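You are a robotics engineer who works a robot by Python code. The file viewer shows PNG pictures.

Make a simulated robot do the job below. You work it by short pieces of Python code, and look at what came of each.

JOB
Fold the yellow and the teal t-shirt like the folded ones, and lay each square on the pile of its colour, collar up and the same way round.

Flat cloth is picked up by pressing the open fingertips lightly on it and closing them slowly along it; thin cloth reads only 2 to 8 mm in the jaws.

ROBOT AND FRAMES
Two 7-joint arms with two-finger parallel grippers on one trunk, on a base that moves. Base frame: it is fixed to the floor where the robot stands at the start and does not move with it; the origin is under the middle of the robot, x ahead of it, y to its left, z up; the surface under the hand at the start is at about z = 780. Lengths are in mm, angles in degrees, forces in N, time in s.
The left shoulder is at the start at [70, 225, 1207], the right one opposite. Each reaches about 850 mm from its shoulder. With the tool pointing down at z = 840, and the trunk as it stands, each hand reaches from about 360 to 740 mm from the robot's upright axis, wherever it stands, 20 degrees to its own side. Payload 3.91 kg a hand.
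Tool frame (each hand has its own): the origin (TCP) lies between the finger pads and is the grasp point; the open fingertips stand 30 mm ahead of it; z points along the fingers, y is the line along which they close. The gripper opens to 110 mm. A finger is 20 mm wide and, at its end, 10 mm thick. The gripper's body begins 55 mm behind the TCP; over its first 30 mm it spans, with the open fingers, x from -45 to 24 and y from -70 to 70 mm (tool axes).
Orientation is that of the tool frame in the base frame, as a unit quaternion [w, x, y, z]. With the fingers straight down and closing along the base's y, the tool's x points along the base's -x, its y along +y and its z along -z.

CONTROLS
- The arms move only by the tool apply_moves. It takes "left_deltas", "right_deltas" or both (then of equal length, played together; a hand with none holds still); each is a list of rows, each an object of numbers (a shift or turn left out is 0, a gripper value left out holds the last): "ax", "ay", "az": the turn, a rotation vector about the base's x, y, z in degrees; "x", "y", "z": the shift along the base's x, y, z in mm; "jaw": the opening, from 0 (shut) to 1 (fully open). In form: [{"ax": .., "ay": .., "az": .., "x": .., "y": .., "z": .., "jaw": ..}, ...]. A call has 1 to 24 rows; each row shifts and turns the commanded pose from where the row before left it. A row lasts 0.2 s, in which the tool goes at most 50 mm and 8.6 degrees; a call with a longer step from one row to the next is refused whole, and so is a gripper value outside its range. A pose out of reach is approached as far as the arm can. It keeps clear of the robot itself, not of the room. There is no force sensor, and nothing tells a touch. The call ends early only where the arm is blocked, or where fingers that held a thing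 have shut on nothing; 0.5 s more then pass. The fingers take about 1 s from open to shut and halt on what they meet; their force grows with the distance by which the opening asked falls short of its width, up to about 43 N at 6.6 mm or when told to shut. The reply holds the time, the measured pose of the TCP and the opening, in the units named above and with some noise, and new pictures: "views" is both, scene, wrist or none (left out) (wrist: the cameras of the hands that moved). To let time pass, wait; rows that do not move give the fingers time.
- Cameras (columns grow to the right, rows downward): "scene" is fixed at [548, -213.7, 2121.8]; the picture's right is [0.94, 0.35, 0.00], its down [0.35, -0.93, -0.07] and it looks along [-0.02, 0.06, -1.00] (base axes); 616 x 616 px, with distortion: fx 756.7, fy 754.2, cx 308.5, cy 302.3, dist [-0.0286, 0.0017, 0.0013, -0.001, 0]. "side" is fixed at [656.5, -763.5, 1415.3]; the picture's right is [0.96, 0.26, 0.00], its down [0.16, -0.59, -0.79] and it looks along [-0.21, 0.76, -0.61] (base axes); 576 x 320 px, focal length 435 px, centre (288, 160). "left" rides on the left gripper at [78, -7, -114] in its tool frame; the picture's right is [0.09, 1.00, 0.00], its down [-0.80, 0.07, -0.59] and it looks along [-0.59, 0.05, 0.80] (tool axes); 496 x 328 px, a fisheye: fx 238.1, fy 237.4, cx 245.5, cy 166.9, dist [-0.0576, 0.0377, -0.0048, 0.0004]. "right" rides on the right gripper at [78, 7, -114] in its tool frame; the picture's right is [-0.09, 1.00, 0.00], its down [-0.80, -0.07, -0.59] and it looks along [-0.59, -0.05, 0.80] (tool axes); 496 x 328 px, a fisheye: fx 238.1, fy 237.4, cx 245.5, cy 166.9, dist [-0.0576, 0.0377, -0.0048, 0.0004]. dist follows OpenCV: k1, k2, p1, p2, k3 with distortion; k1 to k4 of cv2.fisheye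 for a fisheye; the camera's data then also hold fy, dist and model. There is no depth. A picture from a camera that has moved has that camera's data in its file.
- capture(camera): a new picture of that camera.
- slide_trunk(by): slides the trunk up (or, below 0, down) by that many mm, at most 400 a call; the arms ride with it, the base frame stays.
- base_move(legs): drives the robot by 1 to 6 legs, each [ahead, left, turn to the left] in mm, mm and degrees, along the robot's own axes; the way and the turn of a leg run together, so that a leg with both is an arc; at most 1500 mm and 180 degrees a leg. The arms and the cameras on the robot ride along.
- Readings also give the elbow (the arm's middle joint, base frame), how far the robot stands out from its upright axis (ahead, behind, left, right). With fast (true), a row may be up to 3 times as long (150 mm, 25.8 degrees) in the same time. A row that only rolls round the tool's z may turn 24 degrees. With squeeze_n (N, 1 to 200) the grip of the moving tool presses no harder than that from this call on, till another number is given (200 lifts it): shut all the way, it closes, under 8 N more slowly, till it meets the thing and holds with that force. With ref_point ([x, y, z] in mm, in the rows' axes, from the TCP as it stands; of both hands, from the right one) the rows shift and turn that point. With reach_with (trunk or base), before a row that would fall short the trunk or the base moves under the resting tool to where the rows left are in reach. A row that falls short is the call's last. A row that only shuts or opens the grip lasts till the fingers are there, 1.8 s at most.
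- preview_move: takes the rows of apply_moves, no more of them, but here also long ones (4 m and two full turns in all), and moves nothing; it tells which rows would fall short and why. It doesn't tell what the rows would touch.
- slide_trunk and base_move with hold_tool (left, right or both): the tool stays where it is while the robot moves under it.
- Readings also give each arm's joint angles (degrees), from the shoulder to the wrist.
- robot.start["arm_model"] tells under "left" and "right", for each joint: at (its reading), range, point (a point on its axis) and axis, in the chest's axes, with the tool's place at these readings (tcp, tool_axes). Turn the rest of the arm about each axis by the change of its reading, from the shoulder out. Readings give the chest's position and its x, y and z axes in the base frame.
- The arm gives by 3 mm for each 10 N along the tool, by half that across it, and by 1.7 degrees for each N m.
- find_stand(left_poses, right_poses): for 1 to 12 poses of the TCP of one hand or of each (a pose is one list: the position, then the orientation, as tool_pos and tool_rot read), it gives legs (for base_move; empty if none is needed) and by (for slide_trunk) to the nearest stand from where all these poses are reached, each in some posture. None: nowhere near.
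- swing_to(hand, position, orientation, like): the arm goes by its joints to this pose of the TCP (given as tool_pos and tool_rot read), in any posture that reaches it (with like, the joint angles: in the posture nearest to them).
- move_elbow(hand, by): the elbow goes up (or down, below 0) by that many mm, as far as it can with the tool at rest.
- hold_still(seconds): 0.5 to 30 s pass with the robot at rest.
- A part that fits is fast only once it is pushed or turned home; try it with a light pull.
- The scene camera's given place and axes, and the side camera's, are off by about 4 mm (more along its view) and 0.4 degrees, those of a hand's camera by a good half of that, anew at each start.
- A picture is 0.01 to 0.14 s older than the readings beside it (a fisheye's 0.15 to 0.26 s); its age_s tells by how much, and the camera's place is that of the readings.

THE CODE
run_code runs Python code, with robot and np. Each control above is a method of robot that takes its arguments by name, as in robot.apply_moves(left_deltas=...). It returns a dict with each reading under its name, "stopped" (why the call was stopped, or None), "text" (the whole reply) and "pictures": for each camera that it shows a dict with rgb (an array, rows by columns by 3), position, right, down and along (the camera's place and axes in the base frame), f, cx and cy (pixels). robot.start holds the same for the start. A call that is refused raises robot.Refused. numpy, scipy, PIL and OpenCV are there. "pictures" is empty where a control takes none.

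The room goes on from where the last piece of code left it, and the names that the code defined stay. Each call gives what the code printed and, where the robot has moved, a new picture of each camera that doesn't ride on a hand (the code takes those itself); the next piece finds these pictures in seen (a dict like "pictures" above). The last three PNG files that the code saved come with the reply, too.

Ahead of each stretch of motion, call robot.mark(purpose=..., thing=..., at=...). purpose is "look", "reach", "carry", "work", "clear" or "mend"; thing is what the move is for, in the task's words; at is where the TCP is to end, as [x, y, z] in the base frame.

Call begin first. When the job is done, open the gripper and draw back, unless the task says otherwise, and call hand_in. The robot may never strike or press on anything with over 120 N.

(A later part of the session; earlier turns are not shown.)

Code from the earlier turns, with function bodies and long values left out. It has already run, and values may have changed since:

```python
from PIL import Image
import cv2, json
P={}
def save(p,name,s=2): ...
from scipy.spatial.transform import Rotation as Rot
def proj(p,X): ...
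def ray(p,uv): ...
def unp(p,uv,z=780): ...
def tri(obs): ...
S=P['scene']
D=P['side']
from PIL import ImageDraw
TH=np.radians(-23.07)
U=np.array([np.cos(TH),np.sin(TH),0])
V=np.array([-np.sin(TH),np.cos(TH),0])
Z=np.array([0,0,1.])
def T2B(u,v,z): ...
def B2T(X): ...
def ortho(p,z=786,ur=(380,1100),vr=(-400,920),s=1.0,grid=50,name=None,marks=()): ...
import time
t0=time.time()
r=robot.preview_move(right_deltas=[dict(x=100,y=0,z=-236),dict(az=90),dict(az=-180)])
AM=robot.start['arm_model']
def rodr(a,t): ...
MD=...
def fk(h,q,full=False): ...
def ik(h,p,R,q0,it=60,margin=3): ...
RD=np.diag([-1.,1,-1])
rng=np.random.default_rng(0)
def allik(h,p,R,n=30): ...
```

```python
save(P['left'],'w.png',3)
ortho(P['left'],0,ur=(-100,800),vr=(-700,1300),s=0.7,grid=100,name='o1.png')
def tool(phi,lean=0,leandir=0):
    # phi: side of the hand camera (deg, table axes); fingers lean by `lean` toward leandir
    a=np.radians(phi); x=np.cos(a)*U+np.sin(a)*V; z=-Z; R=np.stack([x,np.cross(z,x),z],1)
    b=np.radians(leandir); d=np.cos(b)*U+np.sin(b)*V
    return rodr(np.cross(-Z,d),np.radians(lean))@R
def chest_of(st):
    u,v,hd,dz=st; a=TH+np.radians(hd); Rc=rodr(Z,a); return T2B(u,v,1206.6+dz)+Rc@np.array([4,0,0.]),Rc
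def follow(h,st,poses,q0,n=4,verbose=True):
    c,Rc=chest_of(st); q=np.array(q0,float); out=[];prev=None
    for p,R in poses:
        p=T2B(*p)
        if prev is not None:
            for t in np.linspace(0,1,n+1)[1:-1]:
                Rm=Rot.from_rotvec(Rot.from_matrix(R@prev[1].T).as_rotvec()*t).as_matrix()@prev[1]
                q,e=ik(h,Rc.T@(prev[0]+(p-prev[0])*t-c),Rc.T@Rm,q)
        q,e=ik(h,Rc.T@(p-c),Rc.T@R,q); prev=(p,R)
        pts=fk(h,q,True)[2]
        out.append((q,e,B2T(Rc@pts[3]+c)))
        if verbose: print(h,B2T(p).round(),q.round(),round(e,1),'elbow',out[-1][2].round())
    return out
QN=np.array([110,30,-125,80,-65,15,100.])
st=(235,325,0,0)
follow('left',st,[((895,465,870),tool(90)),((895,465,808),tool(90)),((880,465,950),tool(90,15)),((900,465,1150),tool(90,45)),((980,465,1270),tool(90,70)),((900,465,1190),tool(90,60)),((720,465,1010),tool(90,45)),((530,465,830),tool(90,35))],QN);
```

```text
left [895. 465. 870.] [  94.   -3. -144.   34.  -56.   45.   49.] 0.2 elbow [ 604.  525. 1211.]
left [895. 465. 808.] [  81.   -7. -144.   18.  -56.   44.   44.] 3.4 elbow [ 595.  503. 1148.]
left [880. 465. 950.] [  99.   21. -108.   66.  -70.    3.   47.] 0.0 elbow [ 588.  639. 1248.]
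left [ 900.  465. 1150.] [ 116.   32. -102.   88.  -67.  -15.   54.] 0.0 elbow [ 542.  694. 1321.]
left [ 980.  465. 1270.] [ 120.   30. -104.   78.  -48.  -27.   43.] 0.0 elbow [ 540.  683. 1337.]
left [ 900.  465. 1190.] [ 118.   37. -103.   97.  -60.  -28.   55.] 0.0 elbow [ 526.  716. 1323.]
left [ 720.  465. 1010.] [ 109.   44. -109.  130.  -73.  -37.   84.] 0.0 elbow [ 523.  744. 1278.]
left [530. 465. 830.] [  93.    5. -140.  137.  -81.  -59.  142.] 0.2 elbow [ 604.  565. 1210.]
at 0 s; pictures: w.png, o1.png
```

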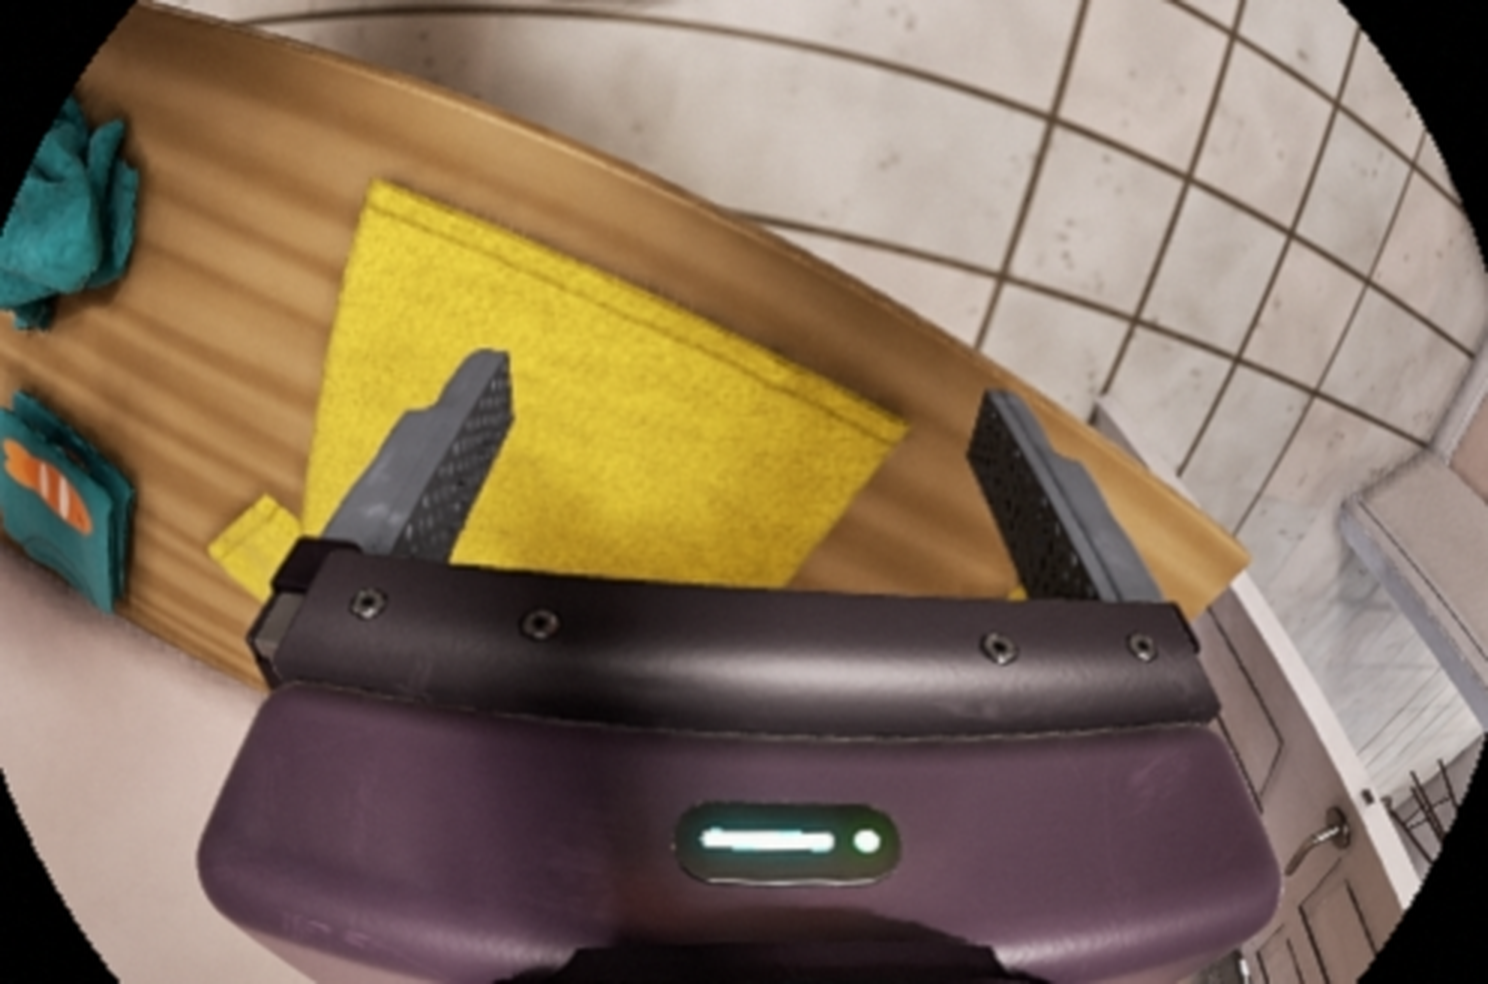

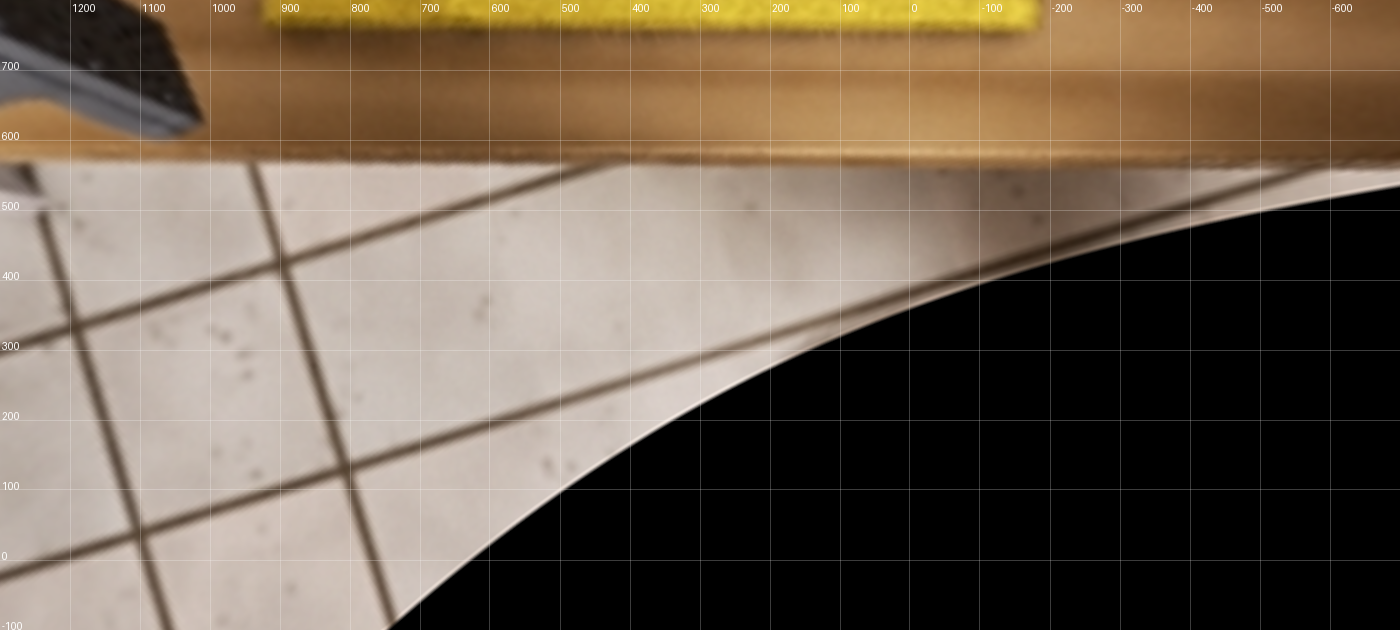

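```python
from scipy.interpolate import PchipInterpolator
from scipy.spatial.transform import Slerp
HS=('left','right')
def q2R(q): return Rot.from_quat([q[1],q[2],q[3],q[0]]).as_matrix()
def R2q(R): x=Rot.from_matrix(R).as_quat(); return [float(x[3]),float(x[0]),float(x[1]),float(x[2])]
ST={}; CMD={}
def upd(r):
    for k,v in r.items():
        if k not in('pictures','text'): ST[k]=v
def sync(hs=HS):
    for h in hs:
        j=CMD[h][2] if h in CMD else 110.
        CMD[h]=[np.array(ST[h+'_tool_pos'],float),q2R(ST[h+'_tool_rot']),j]
upd(robot.start); sync()
def stand():
    x,y,hd=ST['robot x, y, heading']; t=B2T([x,y,0]); return (round(t[0],1),round(t[1],1),round(hd-np.degrees(TH),1),round(ST['chest position'][2]-1206.6,1))
def rep(r=None):
    if r is not None and r.get('stopped'): print('STOPPED:',r['stopped'])
    for h in HS:
        p=np.array(ST[h+'_tool_pos'])
        print(h,'at',B2T(p).round(1),'err',B2T(p-CMD[h][0]).round(1),'w',ST[h+'_grip_width'],'q',np.round(ST[h+'_joint angles']).astype(int))
    print('stand',stand(),'t',ST['t'])
def mark(purpose,thing,atT): robot.mark(purpose=purpose,thing=thing,at=[float(x) for x in T2B(*atT)])
def leg_to(u,v,hd,frm=None):
    x,y,h0=ST['robot x, y, heading'] if frm is None else frm
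    d=T2B(u,v,0)-np.array([x,y,0]); th=np.radians(hd)+TH-np.radians(h0)
    w=rodr(Z,-np.radians(h0)-th/2)@d*(1 if abs(th)<1e-4 else (th/2)/np.sin(th/2))
    return [float(w[0]),float(w[1]),float(np.degrees(th))]
def drive(u,v,hd,**k):
    r=robot.base_move(legs=[leg_to(u,v,hd)],**k); upd(r); sync(); rep(r); return r
def trunk(by,**k):
    r=robot.slide_trunk(by=by,**k); upd(r); sync(); rep(r); return r
def mkrows(W,v=42,w=7.5,ease=True,linear=False):
    # W: hand -> list of waypoints (posT or None, R or None, opening mm or None[, speed])
    hs=list(W); n=len(W[hs[0]]); K={}
    for h in hs:
        assert len(W[h])==n
        K[h]=[list(CMD[h])]
        for wp in W[h]:
            wp=list(wp)+[None]*(3-len(wp)); pr=K[h][-1]
            K[h].append([pr[0] if wp[0] is None else T2B(*wp[0]),pr[1] if wp[1] is None else wp[1],pr[2] if wp[2] is None else wp[2]])
    ts=[0]
    for i in range(n):
        sp=min([W[h][i][3] for h in hs if len(W[h][i])>3]+[v])
        c=max(max(np.linalg.norm(K[h][i+1][0]-K[h][i][0])/sp,np.degrees(Rot.from_matrix(K[h][i+1][1]@K[h][i][1].T).magnitude())/w) for h in hs)
        ts.append(ts[-1]+max(c,0.5))
    ts=np.array(ts); N=int(np.ceil(ts[-1]+(1 if ease else 0)))
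    while True:
        wt=np.ones(N)
        if ease and N>2: wt[0]=wt[-1]=0.5
        tt=np.minimum(np.r_[0,np.cumsum(wt)]/wt.sum()*ts[-1],ts[-1])
        rows={};ok=True;tr={}
        for h in hs:
            Pk=np.array([k[0] for k in K[h]]); Pt=np.array([B2T(p) for p in Pk])
            Pi=np.stack([np.interp(tt,ts,Pt[:,j]) for j in range(3)],1) if (linear or n==1) else PchipInterpolator(ts,Pt)(tt)
            Pi=np.array([T2B(*p) for p in Pi])
            Ri=Slerp(ts,Rot.from_matrix([k[1] for k in K[h]]))(tt); Ji=np.interp(tt,ts,[k[2] for k in K[h]])
            rows[h]=[];tr[h]=[];lastj=K[h][0][2]
            for i in range(N):
                d=Pi[i+1]-Pi[i]; a=np.degrees((Ri[i+1]*Ri[i].inv()).as_rotvec())
                if np.linalg.norm(d)>49.5 or np.linalg.norm(a)>8.5: ok=False
                row=dict(x=float(d[0]),y=float(d[1]),z=float(d[2]),ax=float(a[0]),ay=float(a[1]),az=float(a[2]))
                endj=K[h][-1][2]
                if (abs(Ji[i+1]-lastj)>=4 and (abs(Ji[i+1]-endj)>=4 or abs(Ji[i+1]-endj)<1e-6)) or (i==N-1 and abs(Ji[i+1]-lastj)>1e-6): lastj=Ji[i+1]; row['jaw']=float(np.clip(lastj/110,0,1))
                rows[h].append(row); tr[h].append([Pi[i+1],Ri[i+1].as_matrix(),lastj])
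        if ok: return rows,tr
        N+=1
def pv(W,**k):
    rows,tr=mkrows(W,**k); N=len(next(iter(rows.values())))
    if N>24:
        idx=np.unique(np.linspace(0,N-1,24).round().astype(int)); rr={}
        for h in rows:
            pr=CMD[h]; rr[h]=[]
            for i in idx:
                d=tr[h][i][0]-pr[0]; a=np.degrees(Rot.from_matrix(tr[h][i][1]@pr[1].T).as_rotvec()); pr=tr[h][i]
                rr[h].append(dict(x=float(d[0]),y=float(d[1]),z=float(d[2]),ax=float(a[0]),ay=float(a[1]),az=float(a[2])))
        rows=rr
    t=robot.preview_move(**{h+'_deltas':rows[h] for h in rows})['text']
    return N,t
def go(W,force=False,views=None,quiet=False,extra={},**k):
    N,t=pv(W,**k)
    if 'every row is in reach' not in t or 'would fall short' in t:
        print('PREVIEW',N,t)
        if not force: raise RuntimeError('not reachable')
    rows,tr=mkrows(W,**k); nc=int(np.ceil(N/24)); cuts=np.linspace(0,N,nc+1).round().astype(int)
    for a,b in zip(cuts[:-1],cuts[1:]):
        kw=dict(extra)
        if views and b==N: kw['views']=views
        r=robot.apply_moves(**{h+'_deltas':rows[h][a:b] for h in rows},**kw); upd(r)
        for h in rows: CMD[h]=tr[h][b-1]
        if r['stopped']:
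            rep(r); print(r['text']); sync(list(rows)); raise RuntimeError('stopped')
    if not quiet: print(N,'rows'); rep(r)
    return r
def jaws(tg,step=7.5,**kw):
    n=int(max(np.ceil(abs(tg[h]-CMD[h][2])/step) for h in tg)); n=max(n,1)
    rows={h+'_deltas':[dict(jaw=float(np.clip((CMD[h][2]+(tg[h]-CMD[h][2])*(i+1)/n)/110,0,1))) for i in range(n)] for h in tg}
    r=robot.apply_moves(**rows,**kw); upd(r)
    for h in tg: CMD[h][2]=tg[h]
    rep(r); return r
def swing(h,pT,R,like=None):
    k={} if like is None else dict(like=[float(x) for x in like])
    r=robot.swing_to(hand=h,position=[float(x) for x in T2B(*pT)],orientation=R2q(R),**k); upd(r); sync([h]); rep(r); return r
def cap(*cs):
    for c in cs: P[c]=robot.capture(camera=c)['pictures'][c]
def wrists(name='w.png',s=2):
    cap('left','right'); save(np.vstack([P['left']['rgb'],P['right']['rgb']]),name,s)
S0=P['scene'];D0=P['side'];L0=P['left'];R0=P['right']
mark('reach','yellow t-shirt',(900,190,812))
r=drive(265,325,0)
wrists()
```

```text
left at [ 759.5  490.2 1048.4] err [0. 0. 0.] w 110.0 q [ 129   31 -124   99  -73   30  152]
right at [ 712.5   60.7 1045.7] err [0. 0. 0.] w 110.0 q [-38 134  43 111 -72  29 145]
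stand (np.float64(259.0), np.float64(322.9), np.float64(-0.3), 0.0) t 3.1
at 3 s; pictures: scene, side, w.png
```

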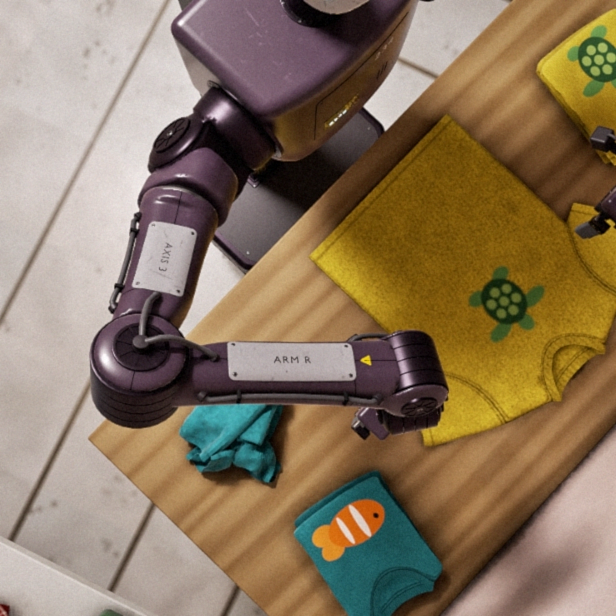

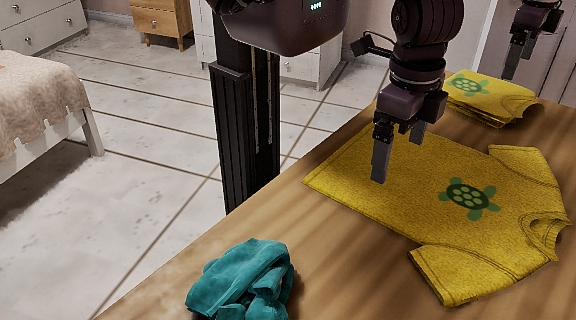

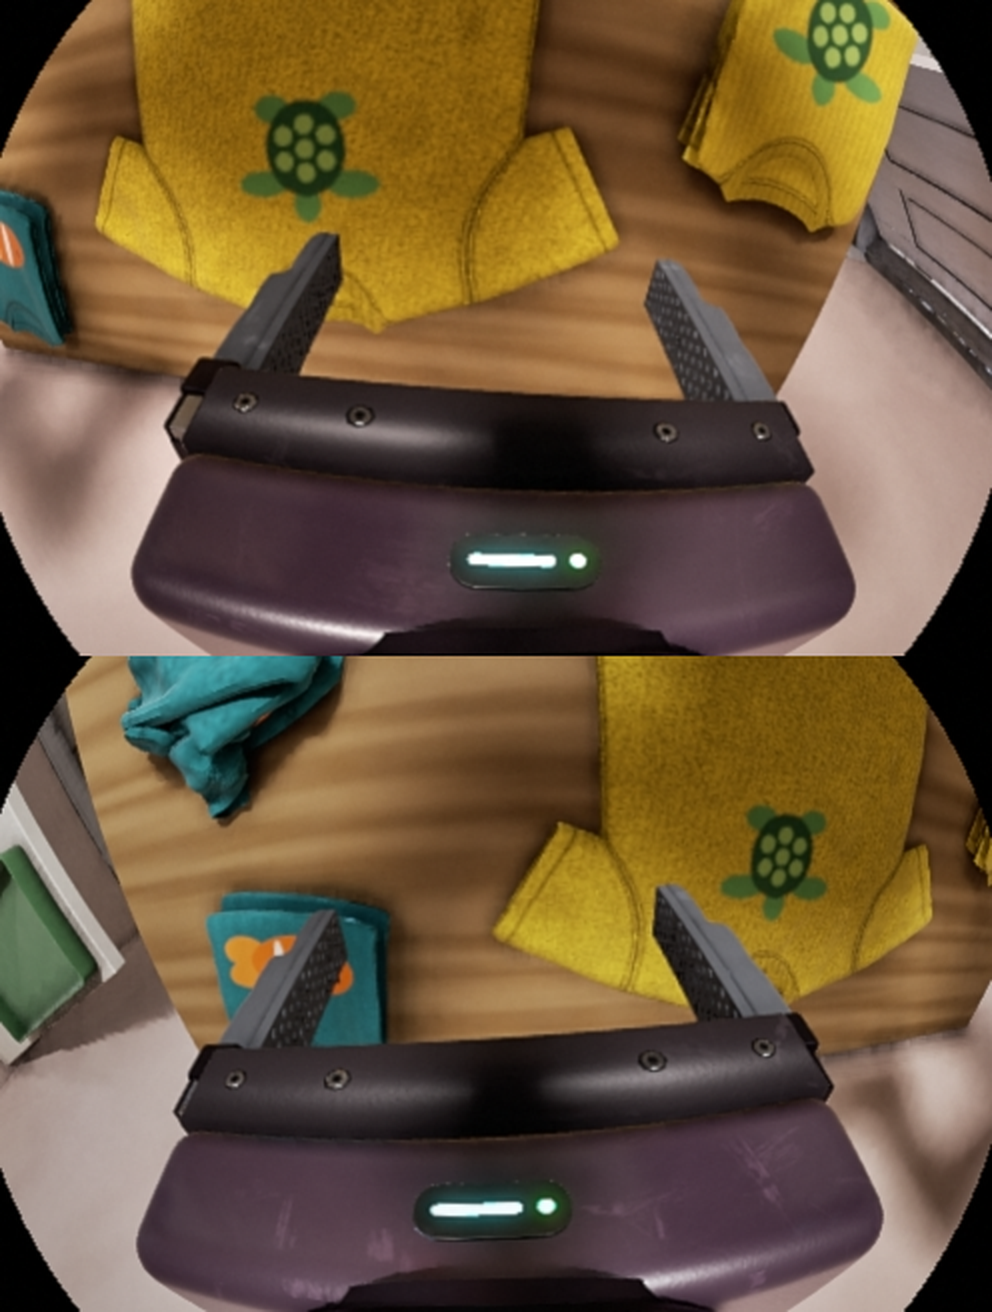

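```python
L1=P['left'];R1=P['right']
def w2(uv,right=False): return np.array([uv[0],uv[1]-(656 if right else 0)])/2-.25
def tT(obs):
    X,e=tri(obs); return B2T(X).round(1),e
print('turtle',tT([(L1,w2((306,148))),(R1,w2((781,854),1))]), B2T([840.2,-4.2,789.5]))
print('slvR up',tT([(L1,w2((96,224))),(R1,w2((494,932),1))]),B2T([795.9,-292,787]))
print('slvR low',tT([(L1,w2((115,134))),(R1,w2((559,822),1))]),B2T([727.6,-192.6,789]))
print('slvL low',tT([(L1,w2((569,127))),(R1,w2((926,846),1))]),B2T([898.7,206.2,788.7]))
print('pile turtle',tT([(L1,w2((841,35))),(S0,np.array([1202,119])/2-.25)]),tT([(L1,w2((841,35))),(D0,np.array([1399,256])/3-.33)]))
print('teal pile corner',tT([(R1,w2((207,916),1)),(S0,np.array([590,1068])/2-.25)]))
a=ortho(L1,786,ur=(650,1050),vr=(0,650),s=1.6);b=ortho(R1,786,ur=(650,1050),vr=(0,650),s=1.6)
Image.fromarray(np.vstack([a,b])).save('o1.png')
a=ortho(L1,814,ur=(480,850),vr=(580,950),s=2.5);b=ortho(S0,814,ur=(480,850),vr=(580,950),s=2.5)
Image.fromarray(np.hstack([a,b])).save('o2.png')
```

```text
turtle (array([777.6, 333.7, 779.8]), [array([ 0. , -0.3]), array([-0. ,  0.3])]) [774.65230894 325.3728327  789.5       ]
slvR up (array([843.8,  51.1, 783.7]), [array([-0.1,  0.7]), array([ 0. , -0.9])]) [846.67111896  43.22992387 787.        ]
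slvR low (array([745. , 113.2, 782.4]), [array([-0.1,  0.6]), array([ 0. , -0.7])]) [744.88285735 107.91686072 789.        ]
slvL low (array([750.2, 551.5, 785.8]), [array([-0.2,  0.8]), array([ 0.1, -0.5])]) [746.02749093 541.87001465 788.7       ]
pile turtle (array([605.5, 759.9, 820.7]), [array([-1.2, -1.9]), array([ 2.3, -0.2])]) (array([603.6, 772.4, 809.2]), [array([ 0. , -0.9]), array([0.6, 0.1])])
teal pile corner (array([ 783.3, -221.5,  802.4]), [array([0.1, 0.1]), array([-0.1,  0. ])])
at 3 s; pictures: o1.png, o2.png
```

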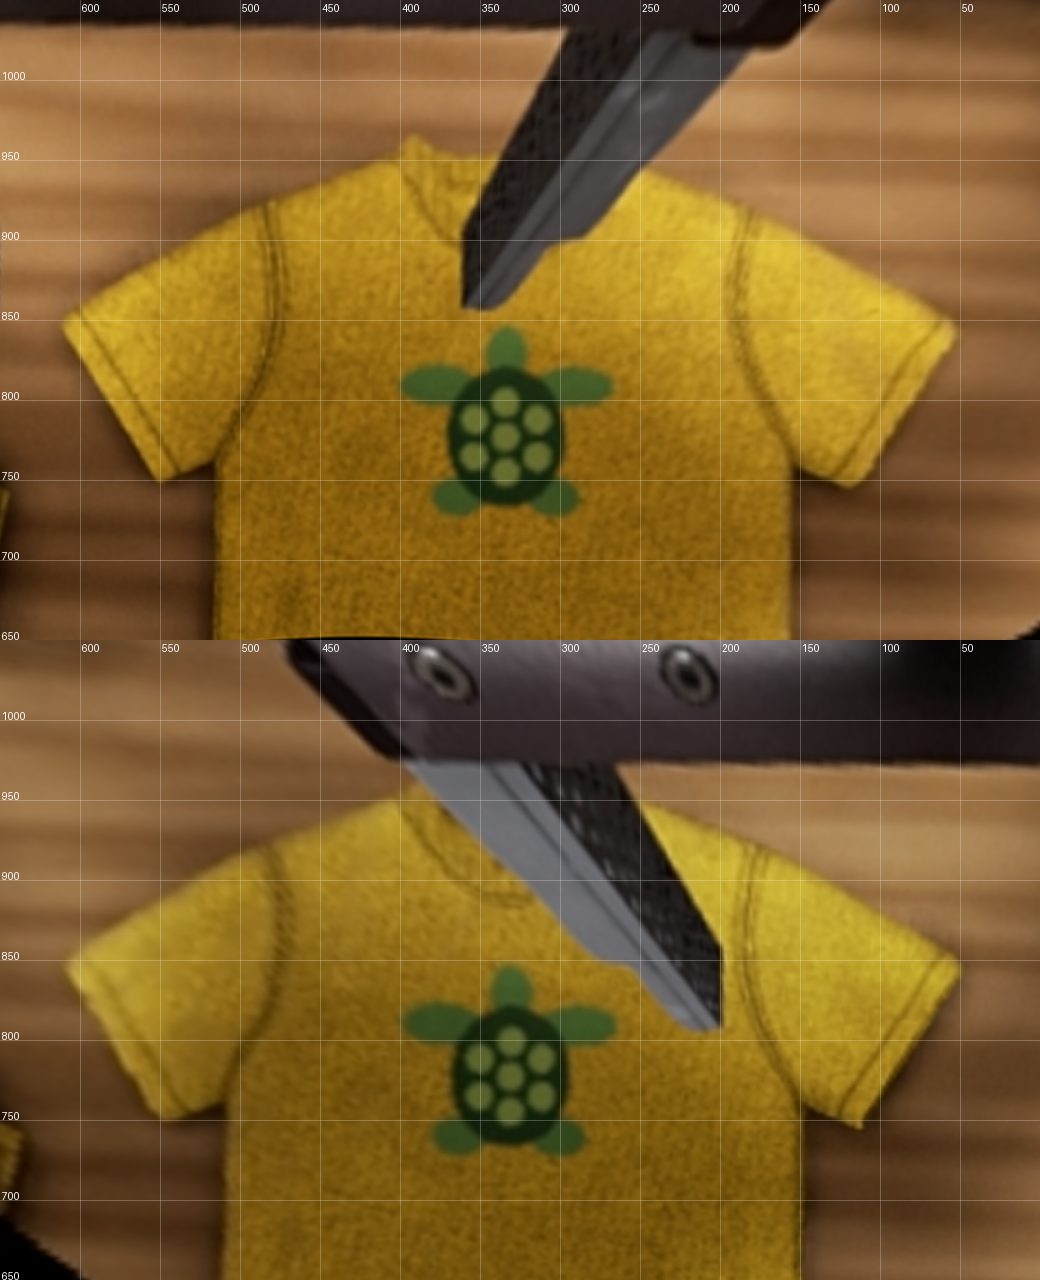

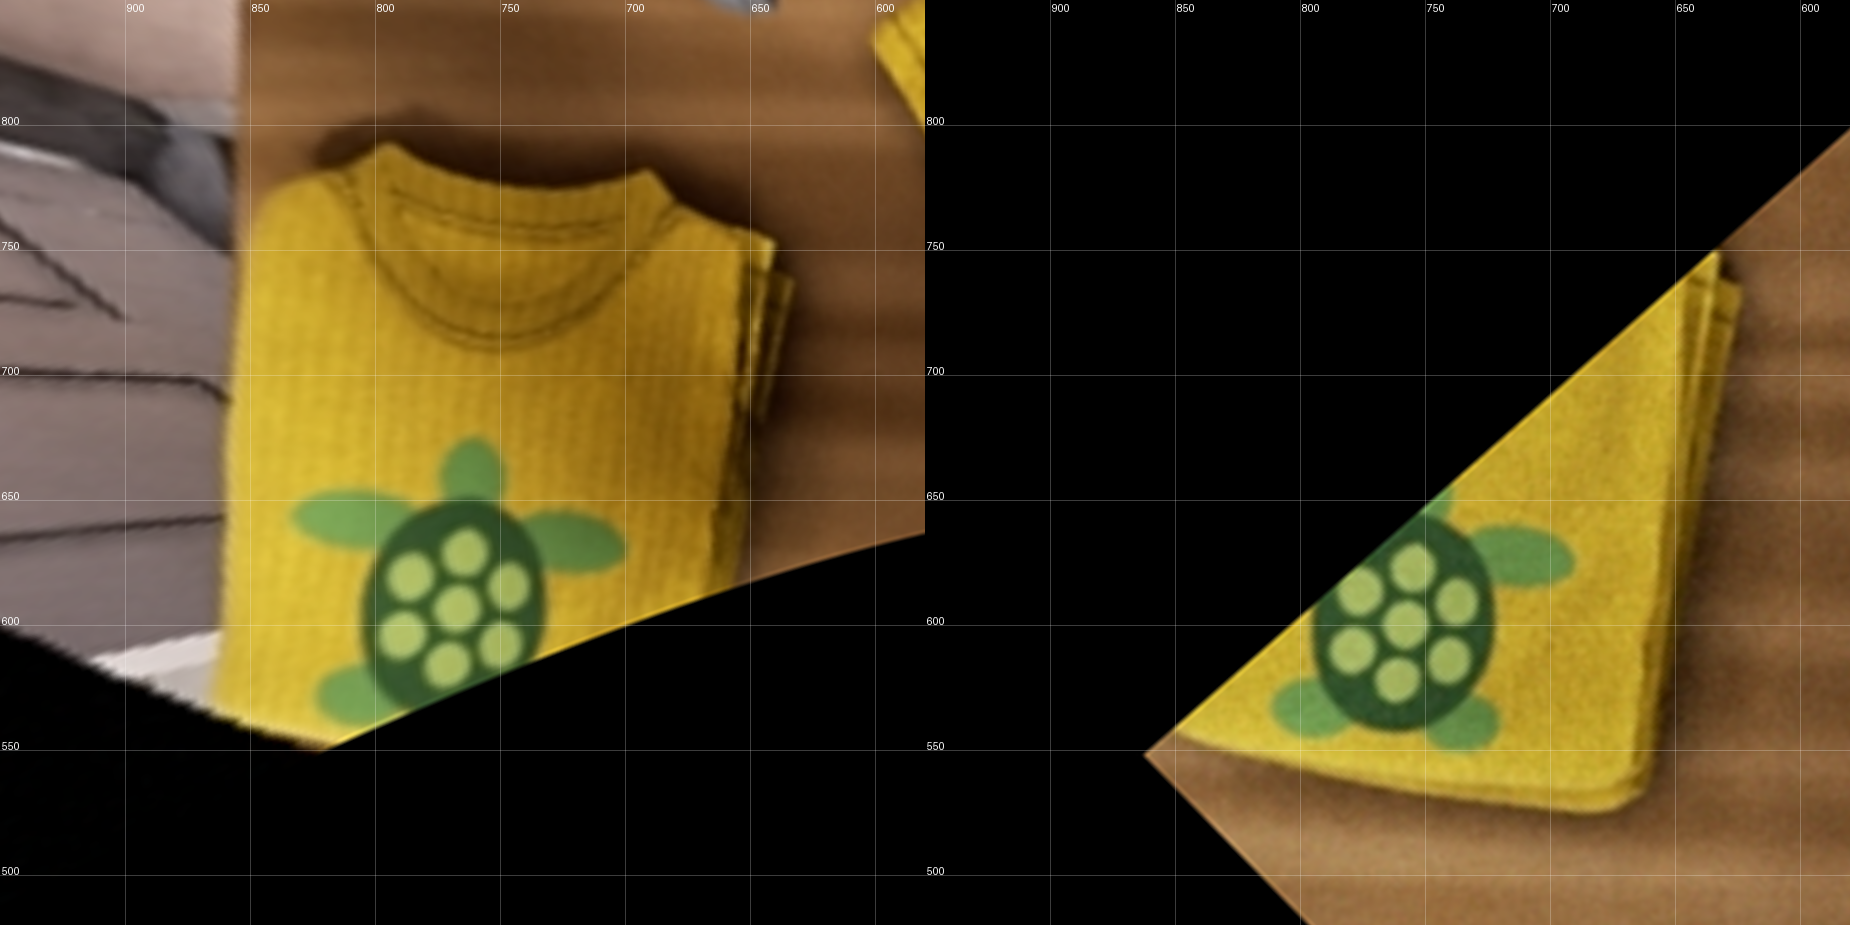

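```python
st=stand()
o=follow('right',st,[((890,195,900),tool(270))],[105,20,-125,60,-65,20,50])
mark('reach','yellow t-shirt',(900,198,812))
r=swing('right',(890,195,900),tool(270),like=o[0][0])
W={'left':[((860,475,930),tool(110),70),((900,468,850),tool(90),50),((900,468,820),None,50,20)],
   'right':[((893,196,890),None,70),((900,198,850),tool(270),50),((900,198,820),None,50,20)]}
r=go(W); wrists()
```

```text
right [890. 195. 900.] [  98.    5. -127.   47.  -67.   31.   45.] 0.0 elbow [ 626.   87. 1239.]
left at [ 759.1  491.  1048.9] err [-0.4  0.8  0.5] w 110.0 q [ 129   31 -124   99  -73   30  152]
right at [892.8 195.3 898.9] err [0. 0. 0.] w 110.0 q [  98    6 -126   48  -68   29   45]
stand (np.float64(259.0), np.float64(323.0), np.float64(-0.3), -0.2) t 8.9
15 rows
left at [898.  467.6 821.4] err [-2.  -0.4  1.4] w 49.9 q [  88    4 -126   38  -64   26   41]
right at [897.1 197.5 821.3] err [-2.9 -0.5  1.3] w 50.3 q [  88    1 -129   37  -62   29   44]
stand (np.float64(259.0), np.float64(323.0), np.float64(-0.3), -0.3) t 13.3
at 13 s; pictures: scene, side, w.png
```

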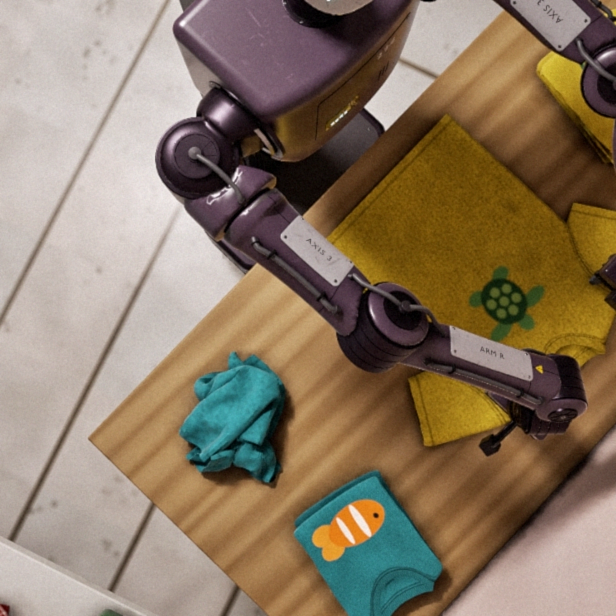

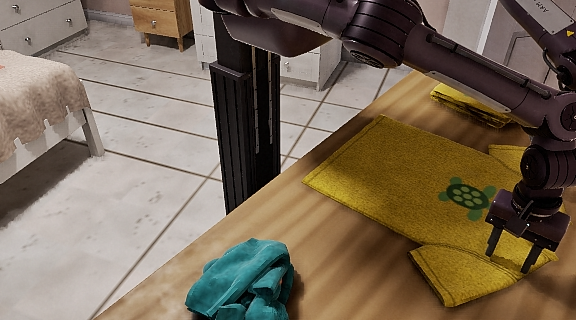

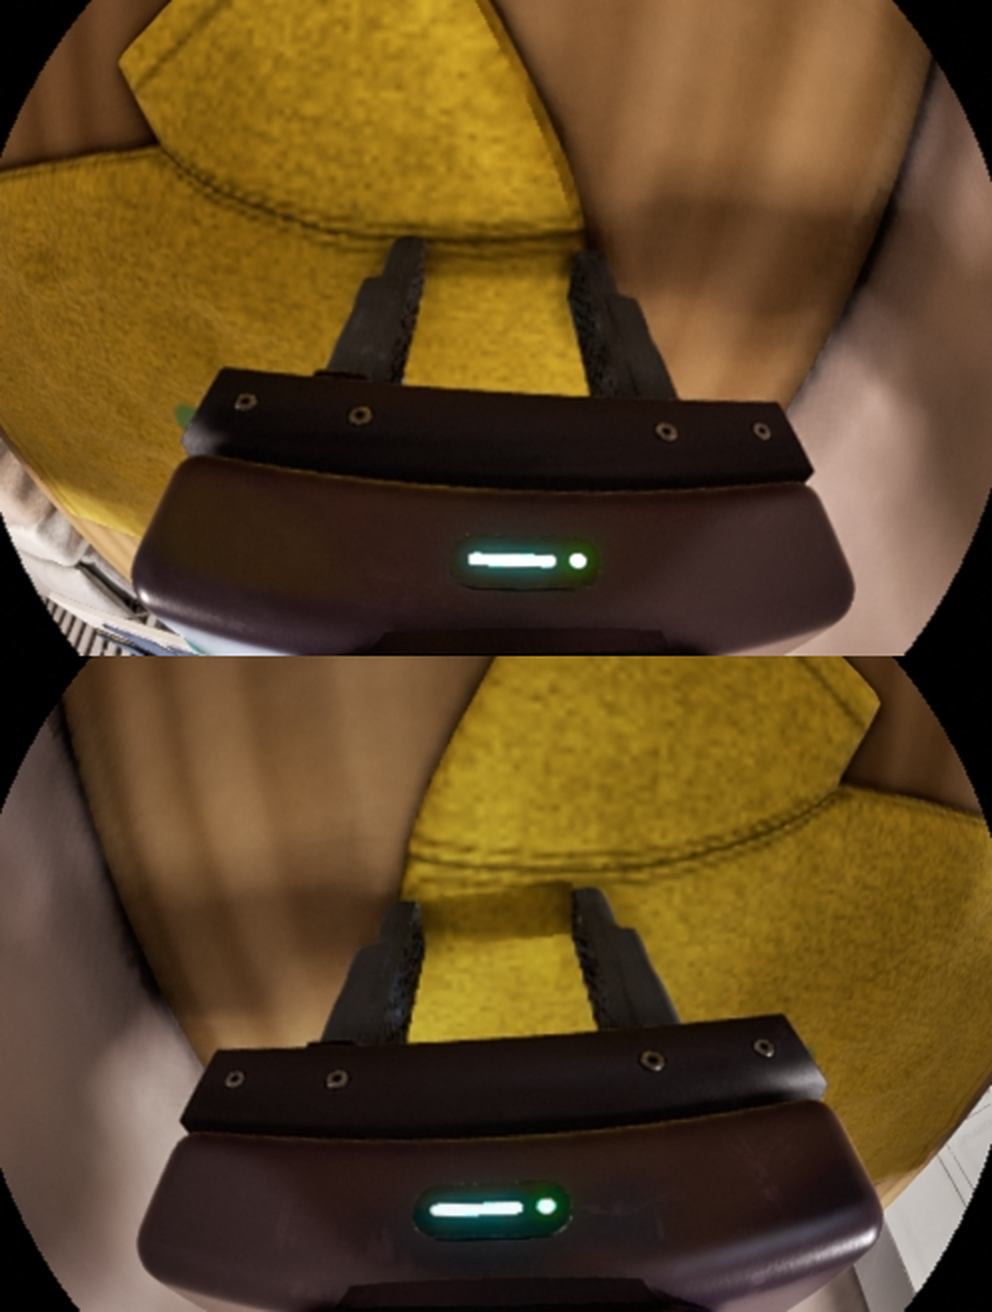

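```python
def cap(*cs):
    for c in cs:
        r=robot.capture(camera=c); P[c]=r['pictures'][c]; upd(r)
cap('scene'); rep()
print(ST['left_tool_rot'],R2q(CMD['left'][1]),ST['right_tool_rot'],R2q(CMD['right'][1]))
r=go({'left':[((900,468,810),)],'right':[((901,198,810),)]},v=6)
cap('scene'); rep()
```

```text
left at [898.  467.6 821.4] err [-2.  -0.4  1.4] w 49.9 q [  88    4 -126   38  -64   26   41]
right at [897.1 197.5 821.3] err [-2.9 -0.5  1.3] w 50.3 q [  88    1 -129   37  -62   29   44]
stand (np.float64(259.0), np.float64(323.0), np.float64(-0.3), -0.3) t 13.3
[0.0, 0.834, 0.551, 0.0] [0.0, 0.8342228255793168, 0.5514274905030223, 0.0] [0.0, -0.552, 0.834, -0.001] [0.0, -0.5514274905030223, 0.8342228255793168, 0.0]
3 rows
left at [898.  468.9 812.4] err [-2.   0.9  2.4] w 49.9 q [  87    4 -127   36  -63   27   41]
right at [898.  197.5 812.4] err [-3.  -0.5  2.4] w 49.5 q [  87   -1 -131   34  -61   30   43]
stand (np.float64(259.0), np.float64(323.0), np.float64(-0.3), -0.2) t 14.7
left at [898.  468.9 812.4] err [-2.   0.9  2.4] w 49.9 q [  87    4 -127   36  -63   27   41]
right at [898.  197.5 812.4] err [-3.  -0.5  2.4] w 49.5 q [  87   -1 -131   34  -61   30   43]
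stand (np.float64(259.0), np.float64(323.0), np.float64(-0.3), -0.2) t 14.7
at 15 s; pictures: scene, side
```

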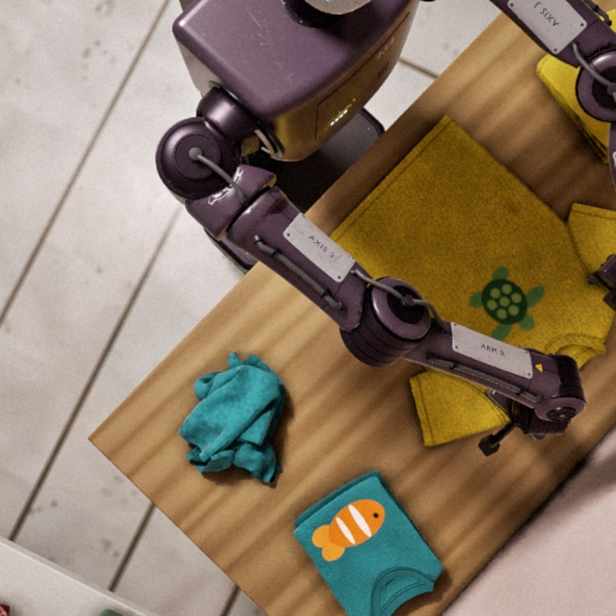

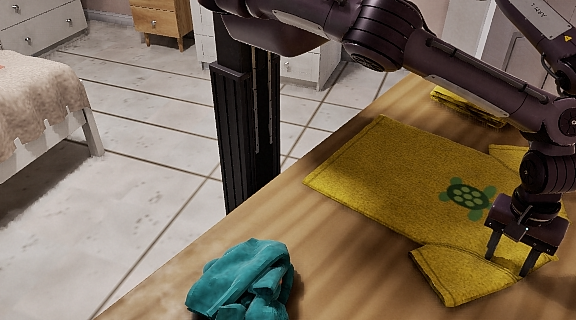

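```python
r=go({'left':[((900,468,807.5),)],'right':[((901,198,807.5),)]},v=6,ease=False)
r=jaws({'left':0,'right':0},step=6.3)
wrists()
```

```text
1 rows
left at [898.  468.9 812.2] err [-2.   0.9  4.7] w 49.9 q [  87    3 -127   36  -63   27   41]
right at [897.8 197.3 812.2] err [-3.2 -0.7  4.7] w 49.5 q [  87   -1 -131   34  -61   31   43]
stand (np.float64(259.0), np.float64(323.0), np.float64(-0.3), -0.1) t 15.4
left at [897.7 468.3 812.4] err [-2.3  0.3  4.9] w 5.9 q [  87    4 -127   36  -63   27   41]
right at [897.6 197.7 812.3] err [-3.4 -0.3  4.8] w 5.9 q [  86   -1 -131   33  -61   31   43]
stand (np.float64(259.0), np.float64(323.0), np.float64(-0.3), -0.2) t 25.3
at 25 s; pictures: scene, side, w.png
```

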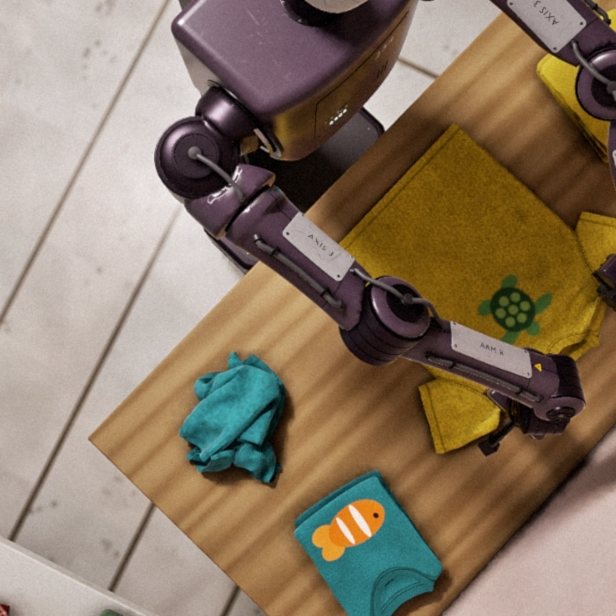

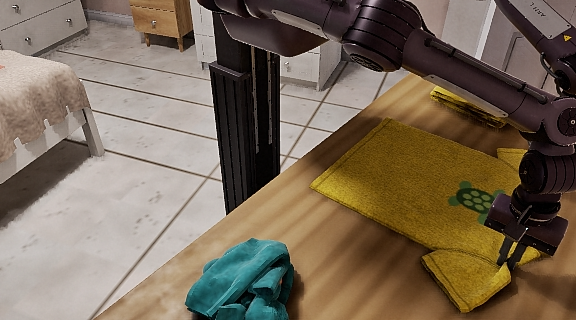

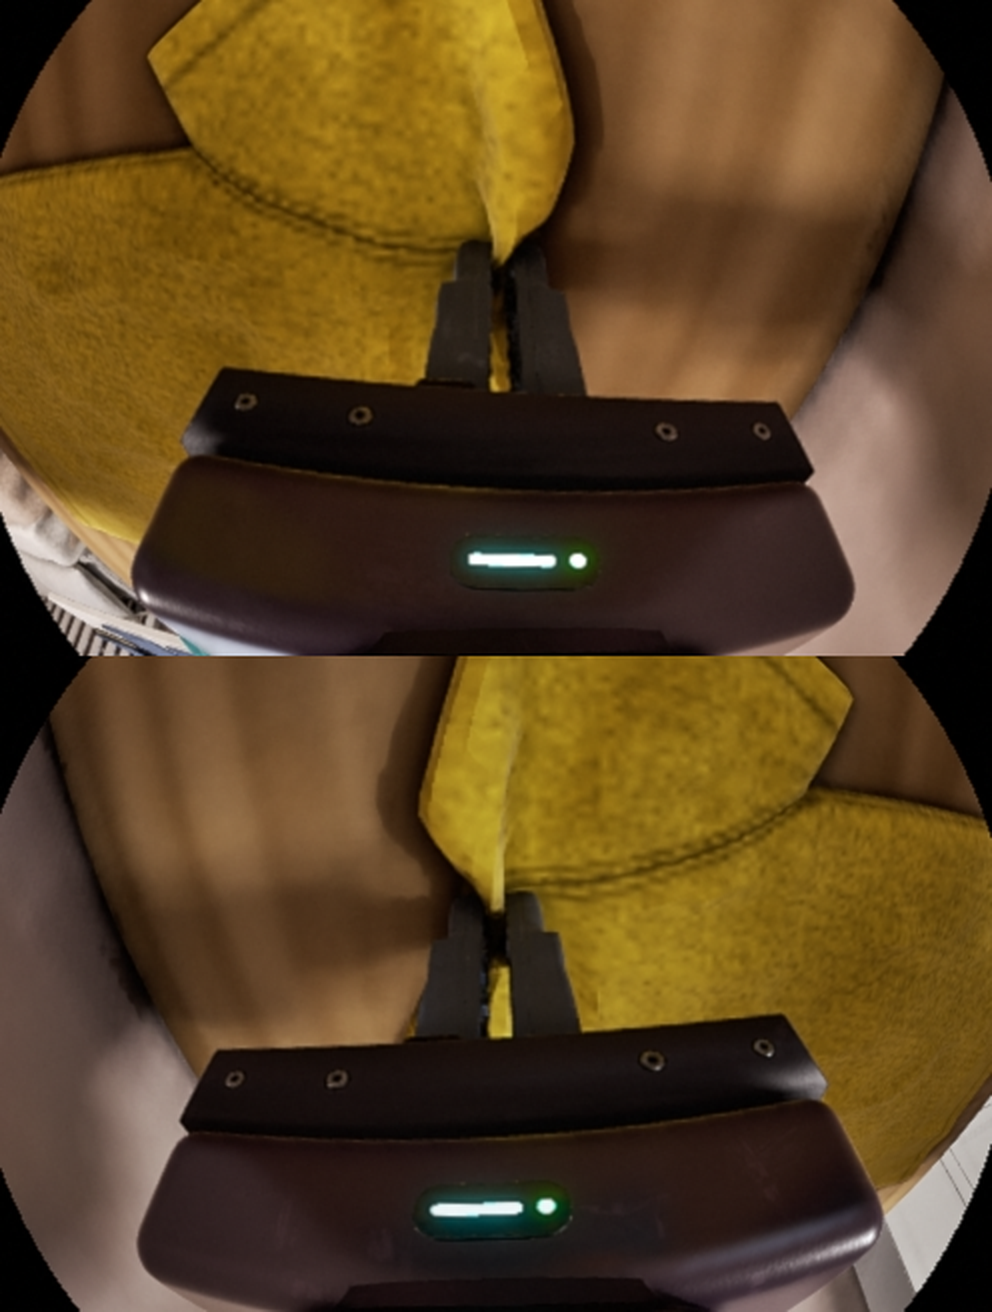

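```python
def pair(u,z,lean,vc=333,hw=135,sp=None,j=None):
    e=() if sp is None else (sp,)
    return ((u,vc+hw,z),tool(90,lean),j)+e,((u,vc-hw,z),tool(270,lean),j)+e
def WW(ps): return {'left':[p[0] for p in ps],'right':[p[1] for p in ps]}
mark('work','yellow t-shirt',(985,198,1235))
W=WW([pair(895,850,0,sp=22),pair(885,1000,20),pair(920,1160,40),pair(985,1235,55)])
r=go(W,v=32); wrists()
```

```text
16 rows
left at [ 983.4  468.6 1235.3] err [-1.6  0.6  0.3] w 3.1 q [ 125   28 -109   77  -59  -11   49]
right at [ 982.1  197.7 1236.1] err [-2.9 -0.3  1.1] w 3.5 q [ 126   24 -111   76  -58  -10   52]
stand (np.float64(259.0), np.float64(323.0), np.float64(-0.3), 0.2) t 29.8
at 30 s; pictures: scene, side, w.png
```

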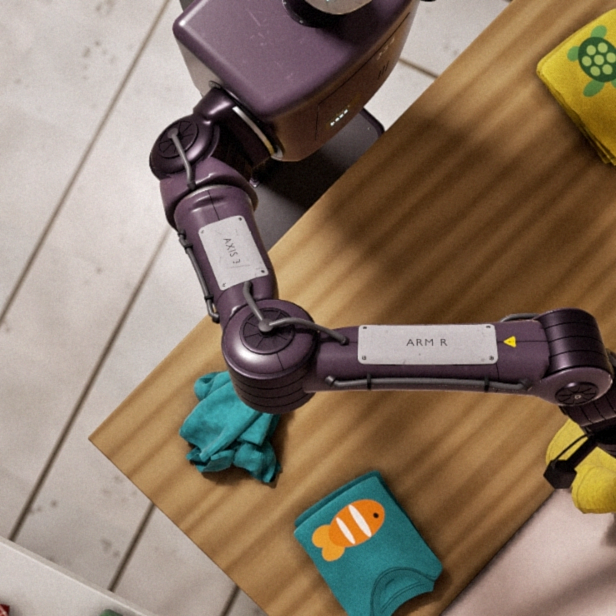

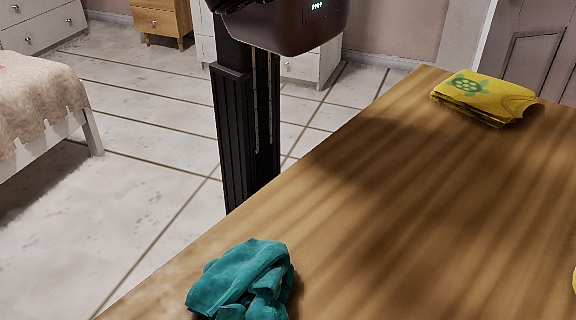

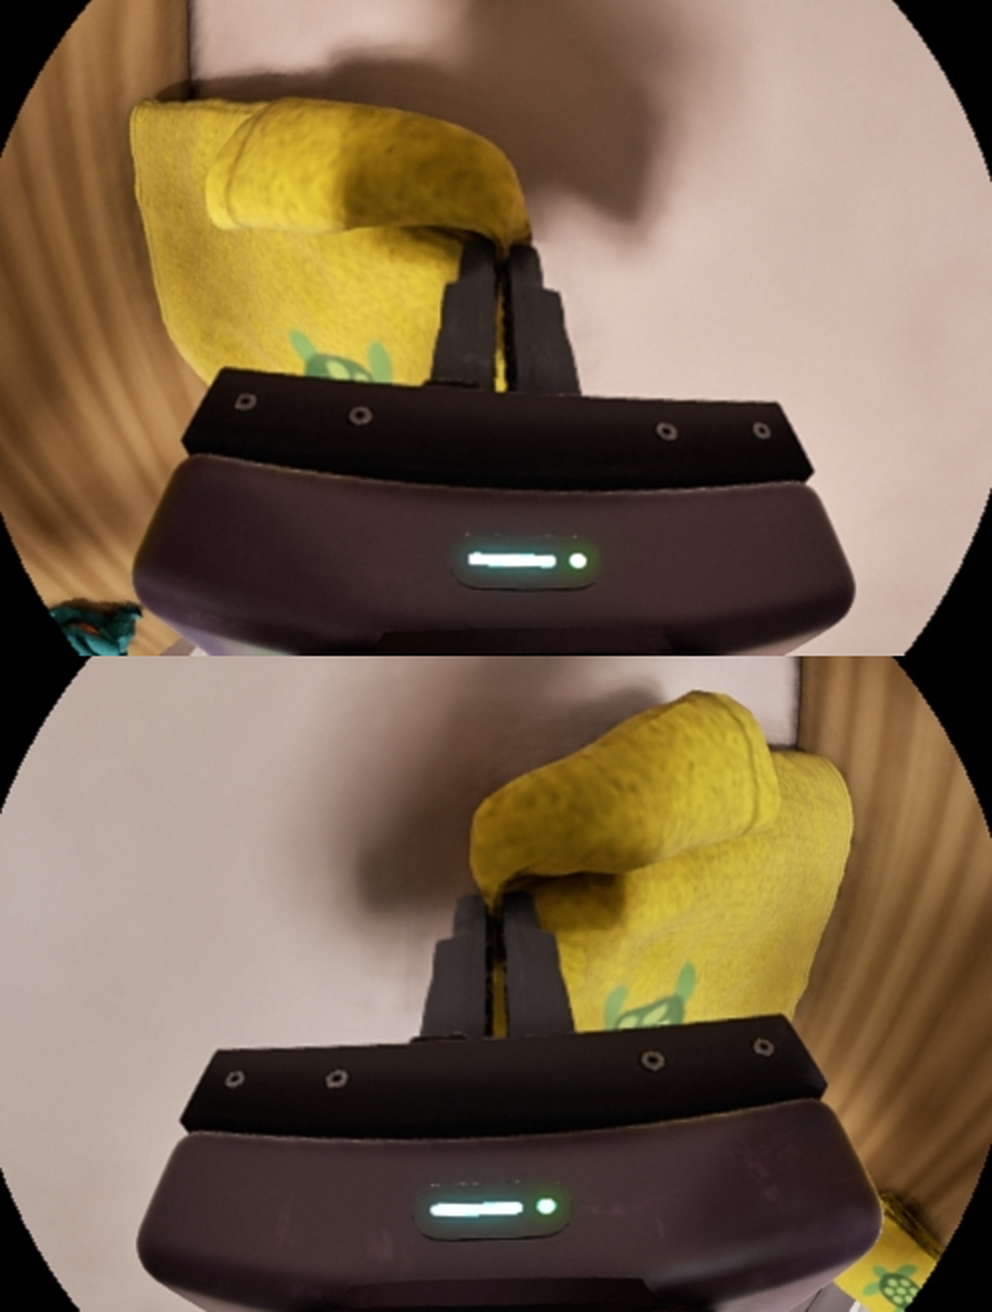

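```python
L=P['left'];Rr=P['right']
for z in (783,800,820,840):
    print(z,[B2T(unp(L,w2(uv),z)).round() for uv in [(135,105),(137,190),(165,320),(205,382)]],[B2T(unp(Rr,w2(uv,1),z)).round() for uv in [(838,758),(853,810),(830,920),(800,1012)]])
print(tT([(L,w2((297,333))),(Rr,w2((613,988),1))]),tT([(L,w2((378,345))),(Rr,w2((690,965),1))]))
print(tT([(L,w2((297,333))),(Rr,w2((690,965),1))]),tT([(L,w2((378,345))),(Rr,w2((613,988),1))]))
save(seen['side'],'side.png',2)
```

```text
783 [array([1008.,  506.,  783.]), array([996., 416., 783.]), array([988., 255., 783.]), array([1011.,  141.,  783.])] [array([1019.,  161.,  783.]), array([994., 210., 783.]), array([993., 339., 783.]), array([994., 471., 783.])]
800 [array([1004.,  507.,  800.]), array([992., 421., 800.]), array([984., 265., 800.]), array([1007.,  155.,  800.])] [array([1014.,  160.,  800.]), array([991., 207., 800.]), array([990., 332., 800.]), array([991., 460., 800.])]
820 [array([1000.,  509.,  820.]), array([988., 426., 820.]), array([980., 276., 820.]), array([1002.,  170.,  820.])] [array([1009.,  158.,  820.]), array([986., 204., 820.]), array([985., 323., 820.]), array([986., 446., 820.])]
840 [array([995., 510., 840.]), array([983., 431., 840.]), array([976., 288., 840.]), array([997., 186., 840.])] [array([1004.,  157.,  840.]), array([982., 200., 840.]), array([981., 315., 840.]), array([982., 432., 840.])]
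(array([1051.6,  338.3, 1058.1]), [array([18.2, -0.6]), array([17.5,  4.5])]) (array([1056.3,  312. , 1056.1]), [array([-18.9,   5.1]), array([-20.7,  -0.3])])
(array([1042.5,  322.3, 1018.1]), [array([-0.,  0.]), array([-0.,  0.])]) (array([1070.1,  327.7, 1082.8]), [array([-1.8,  0.2]), array([-1.8, -0.1])])
at 30 s; pictures: side.png
```

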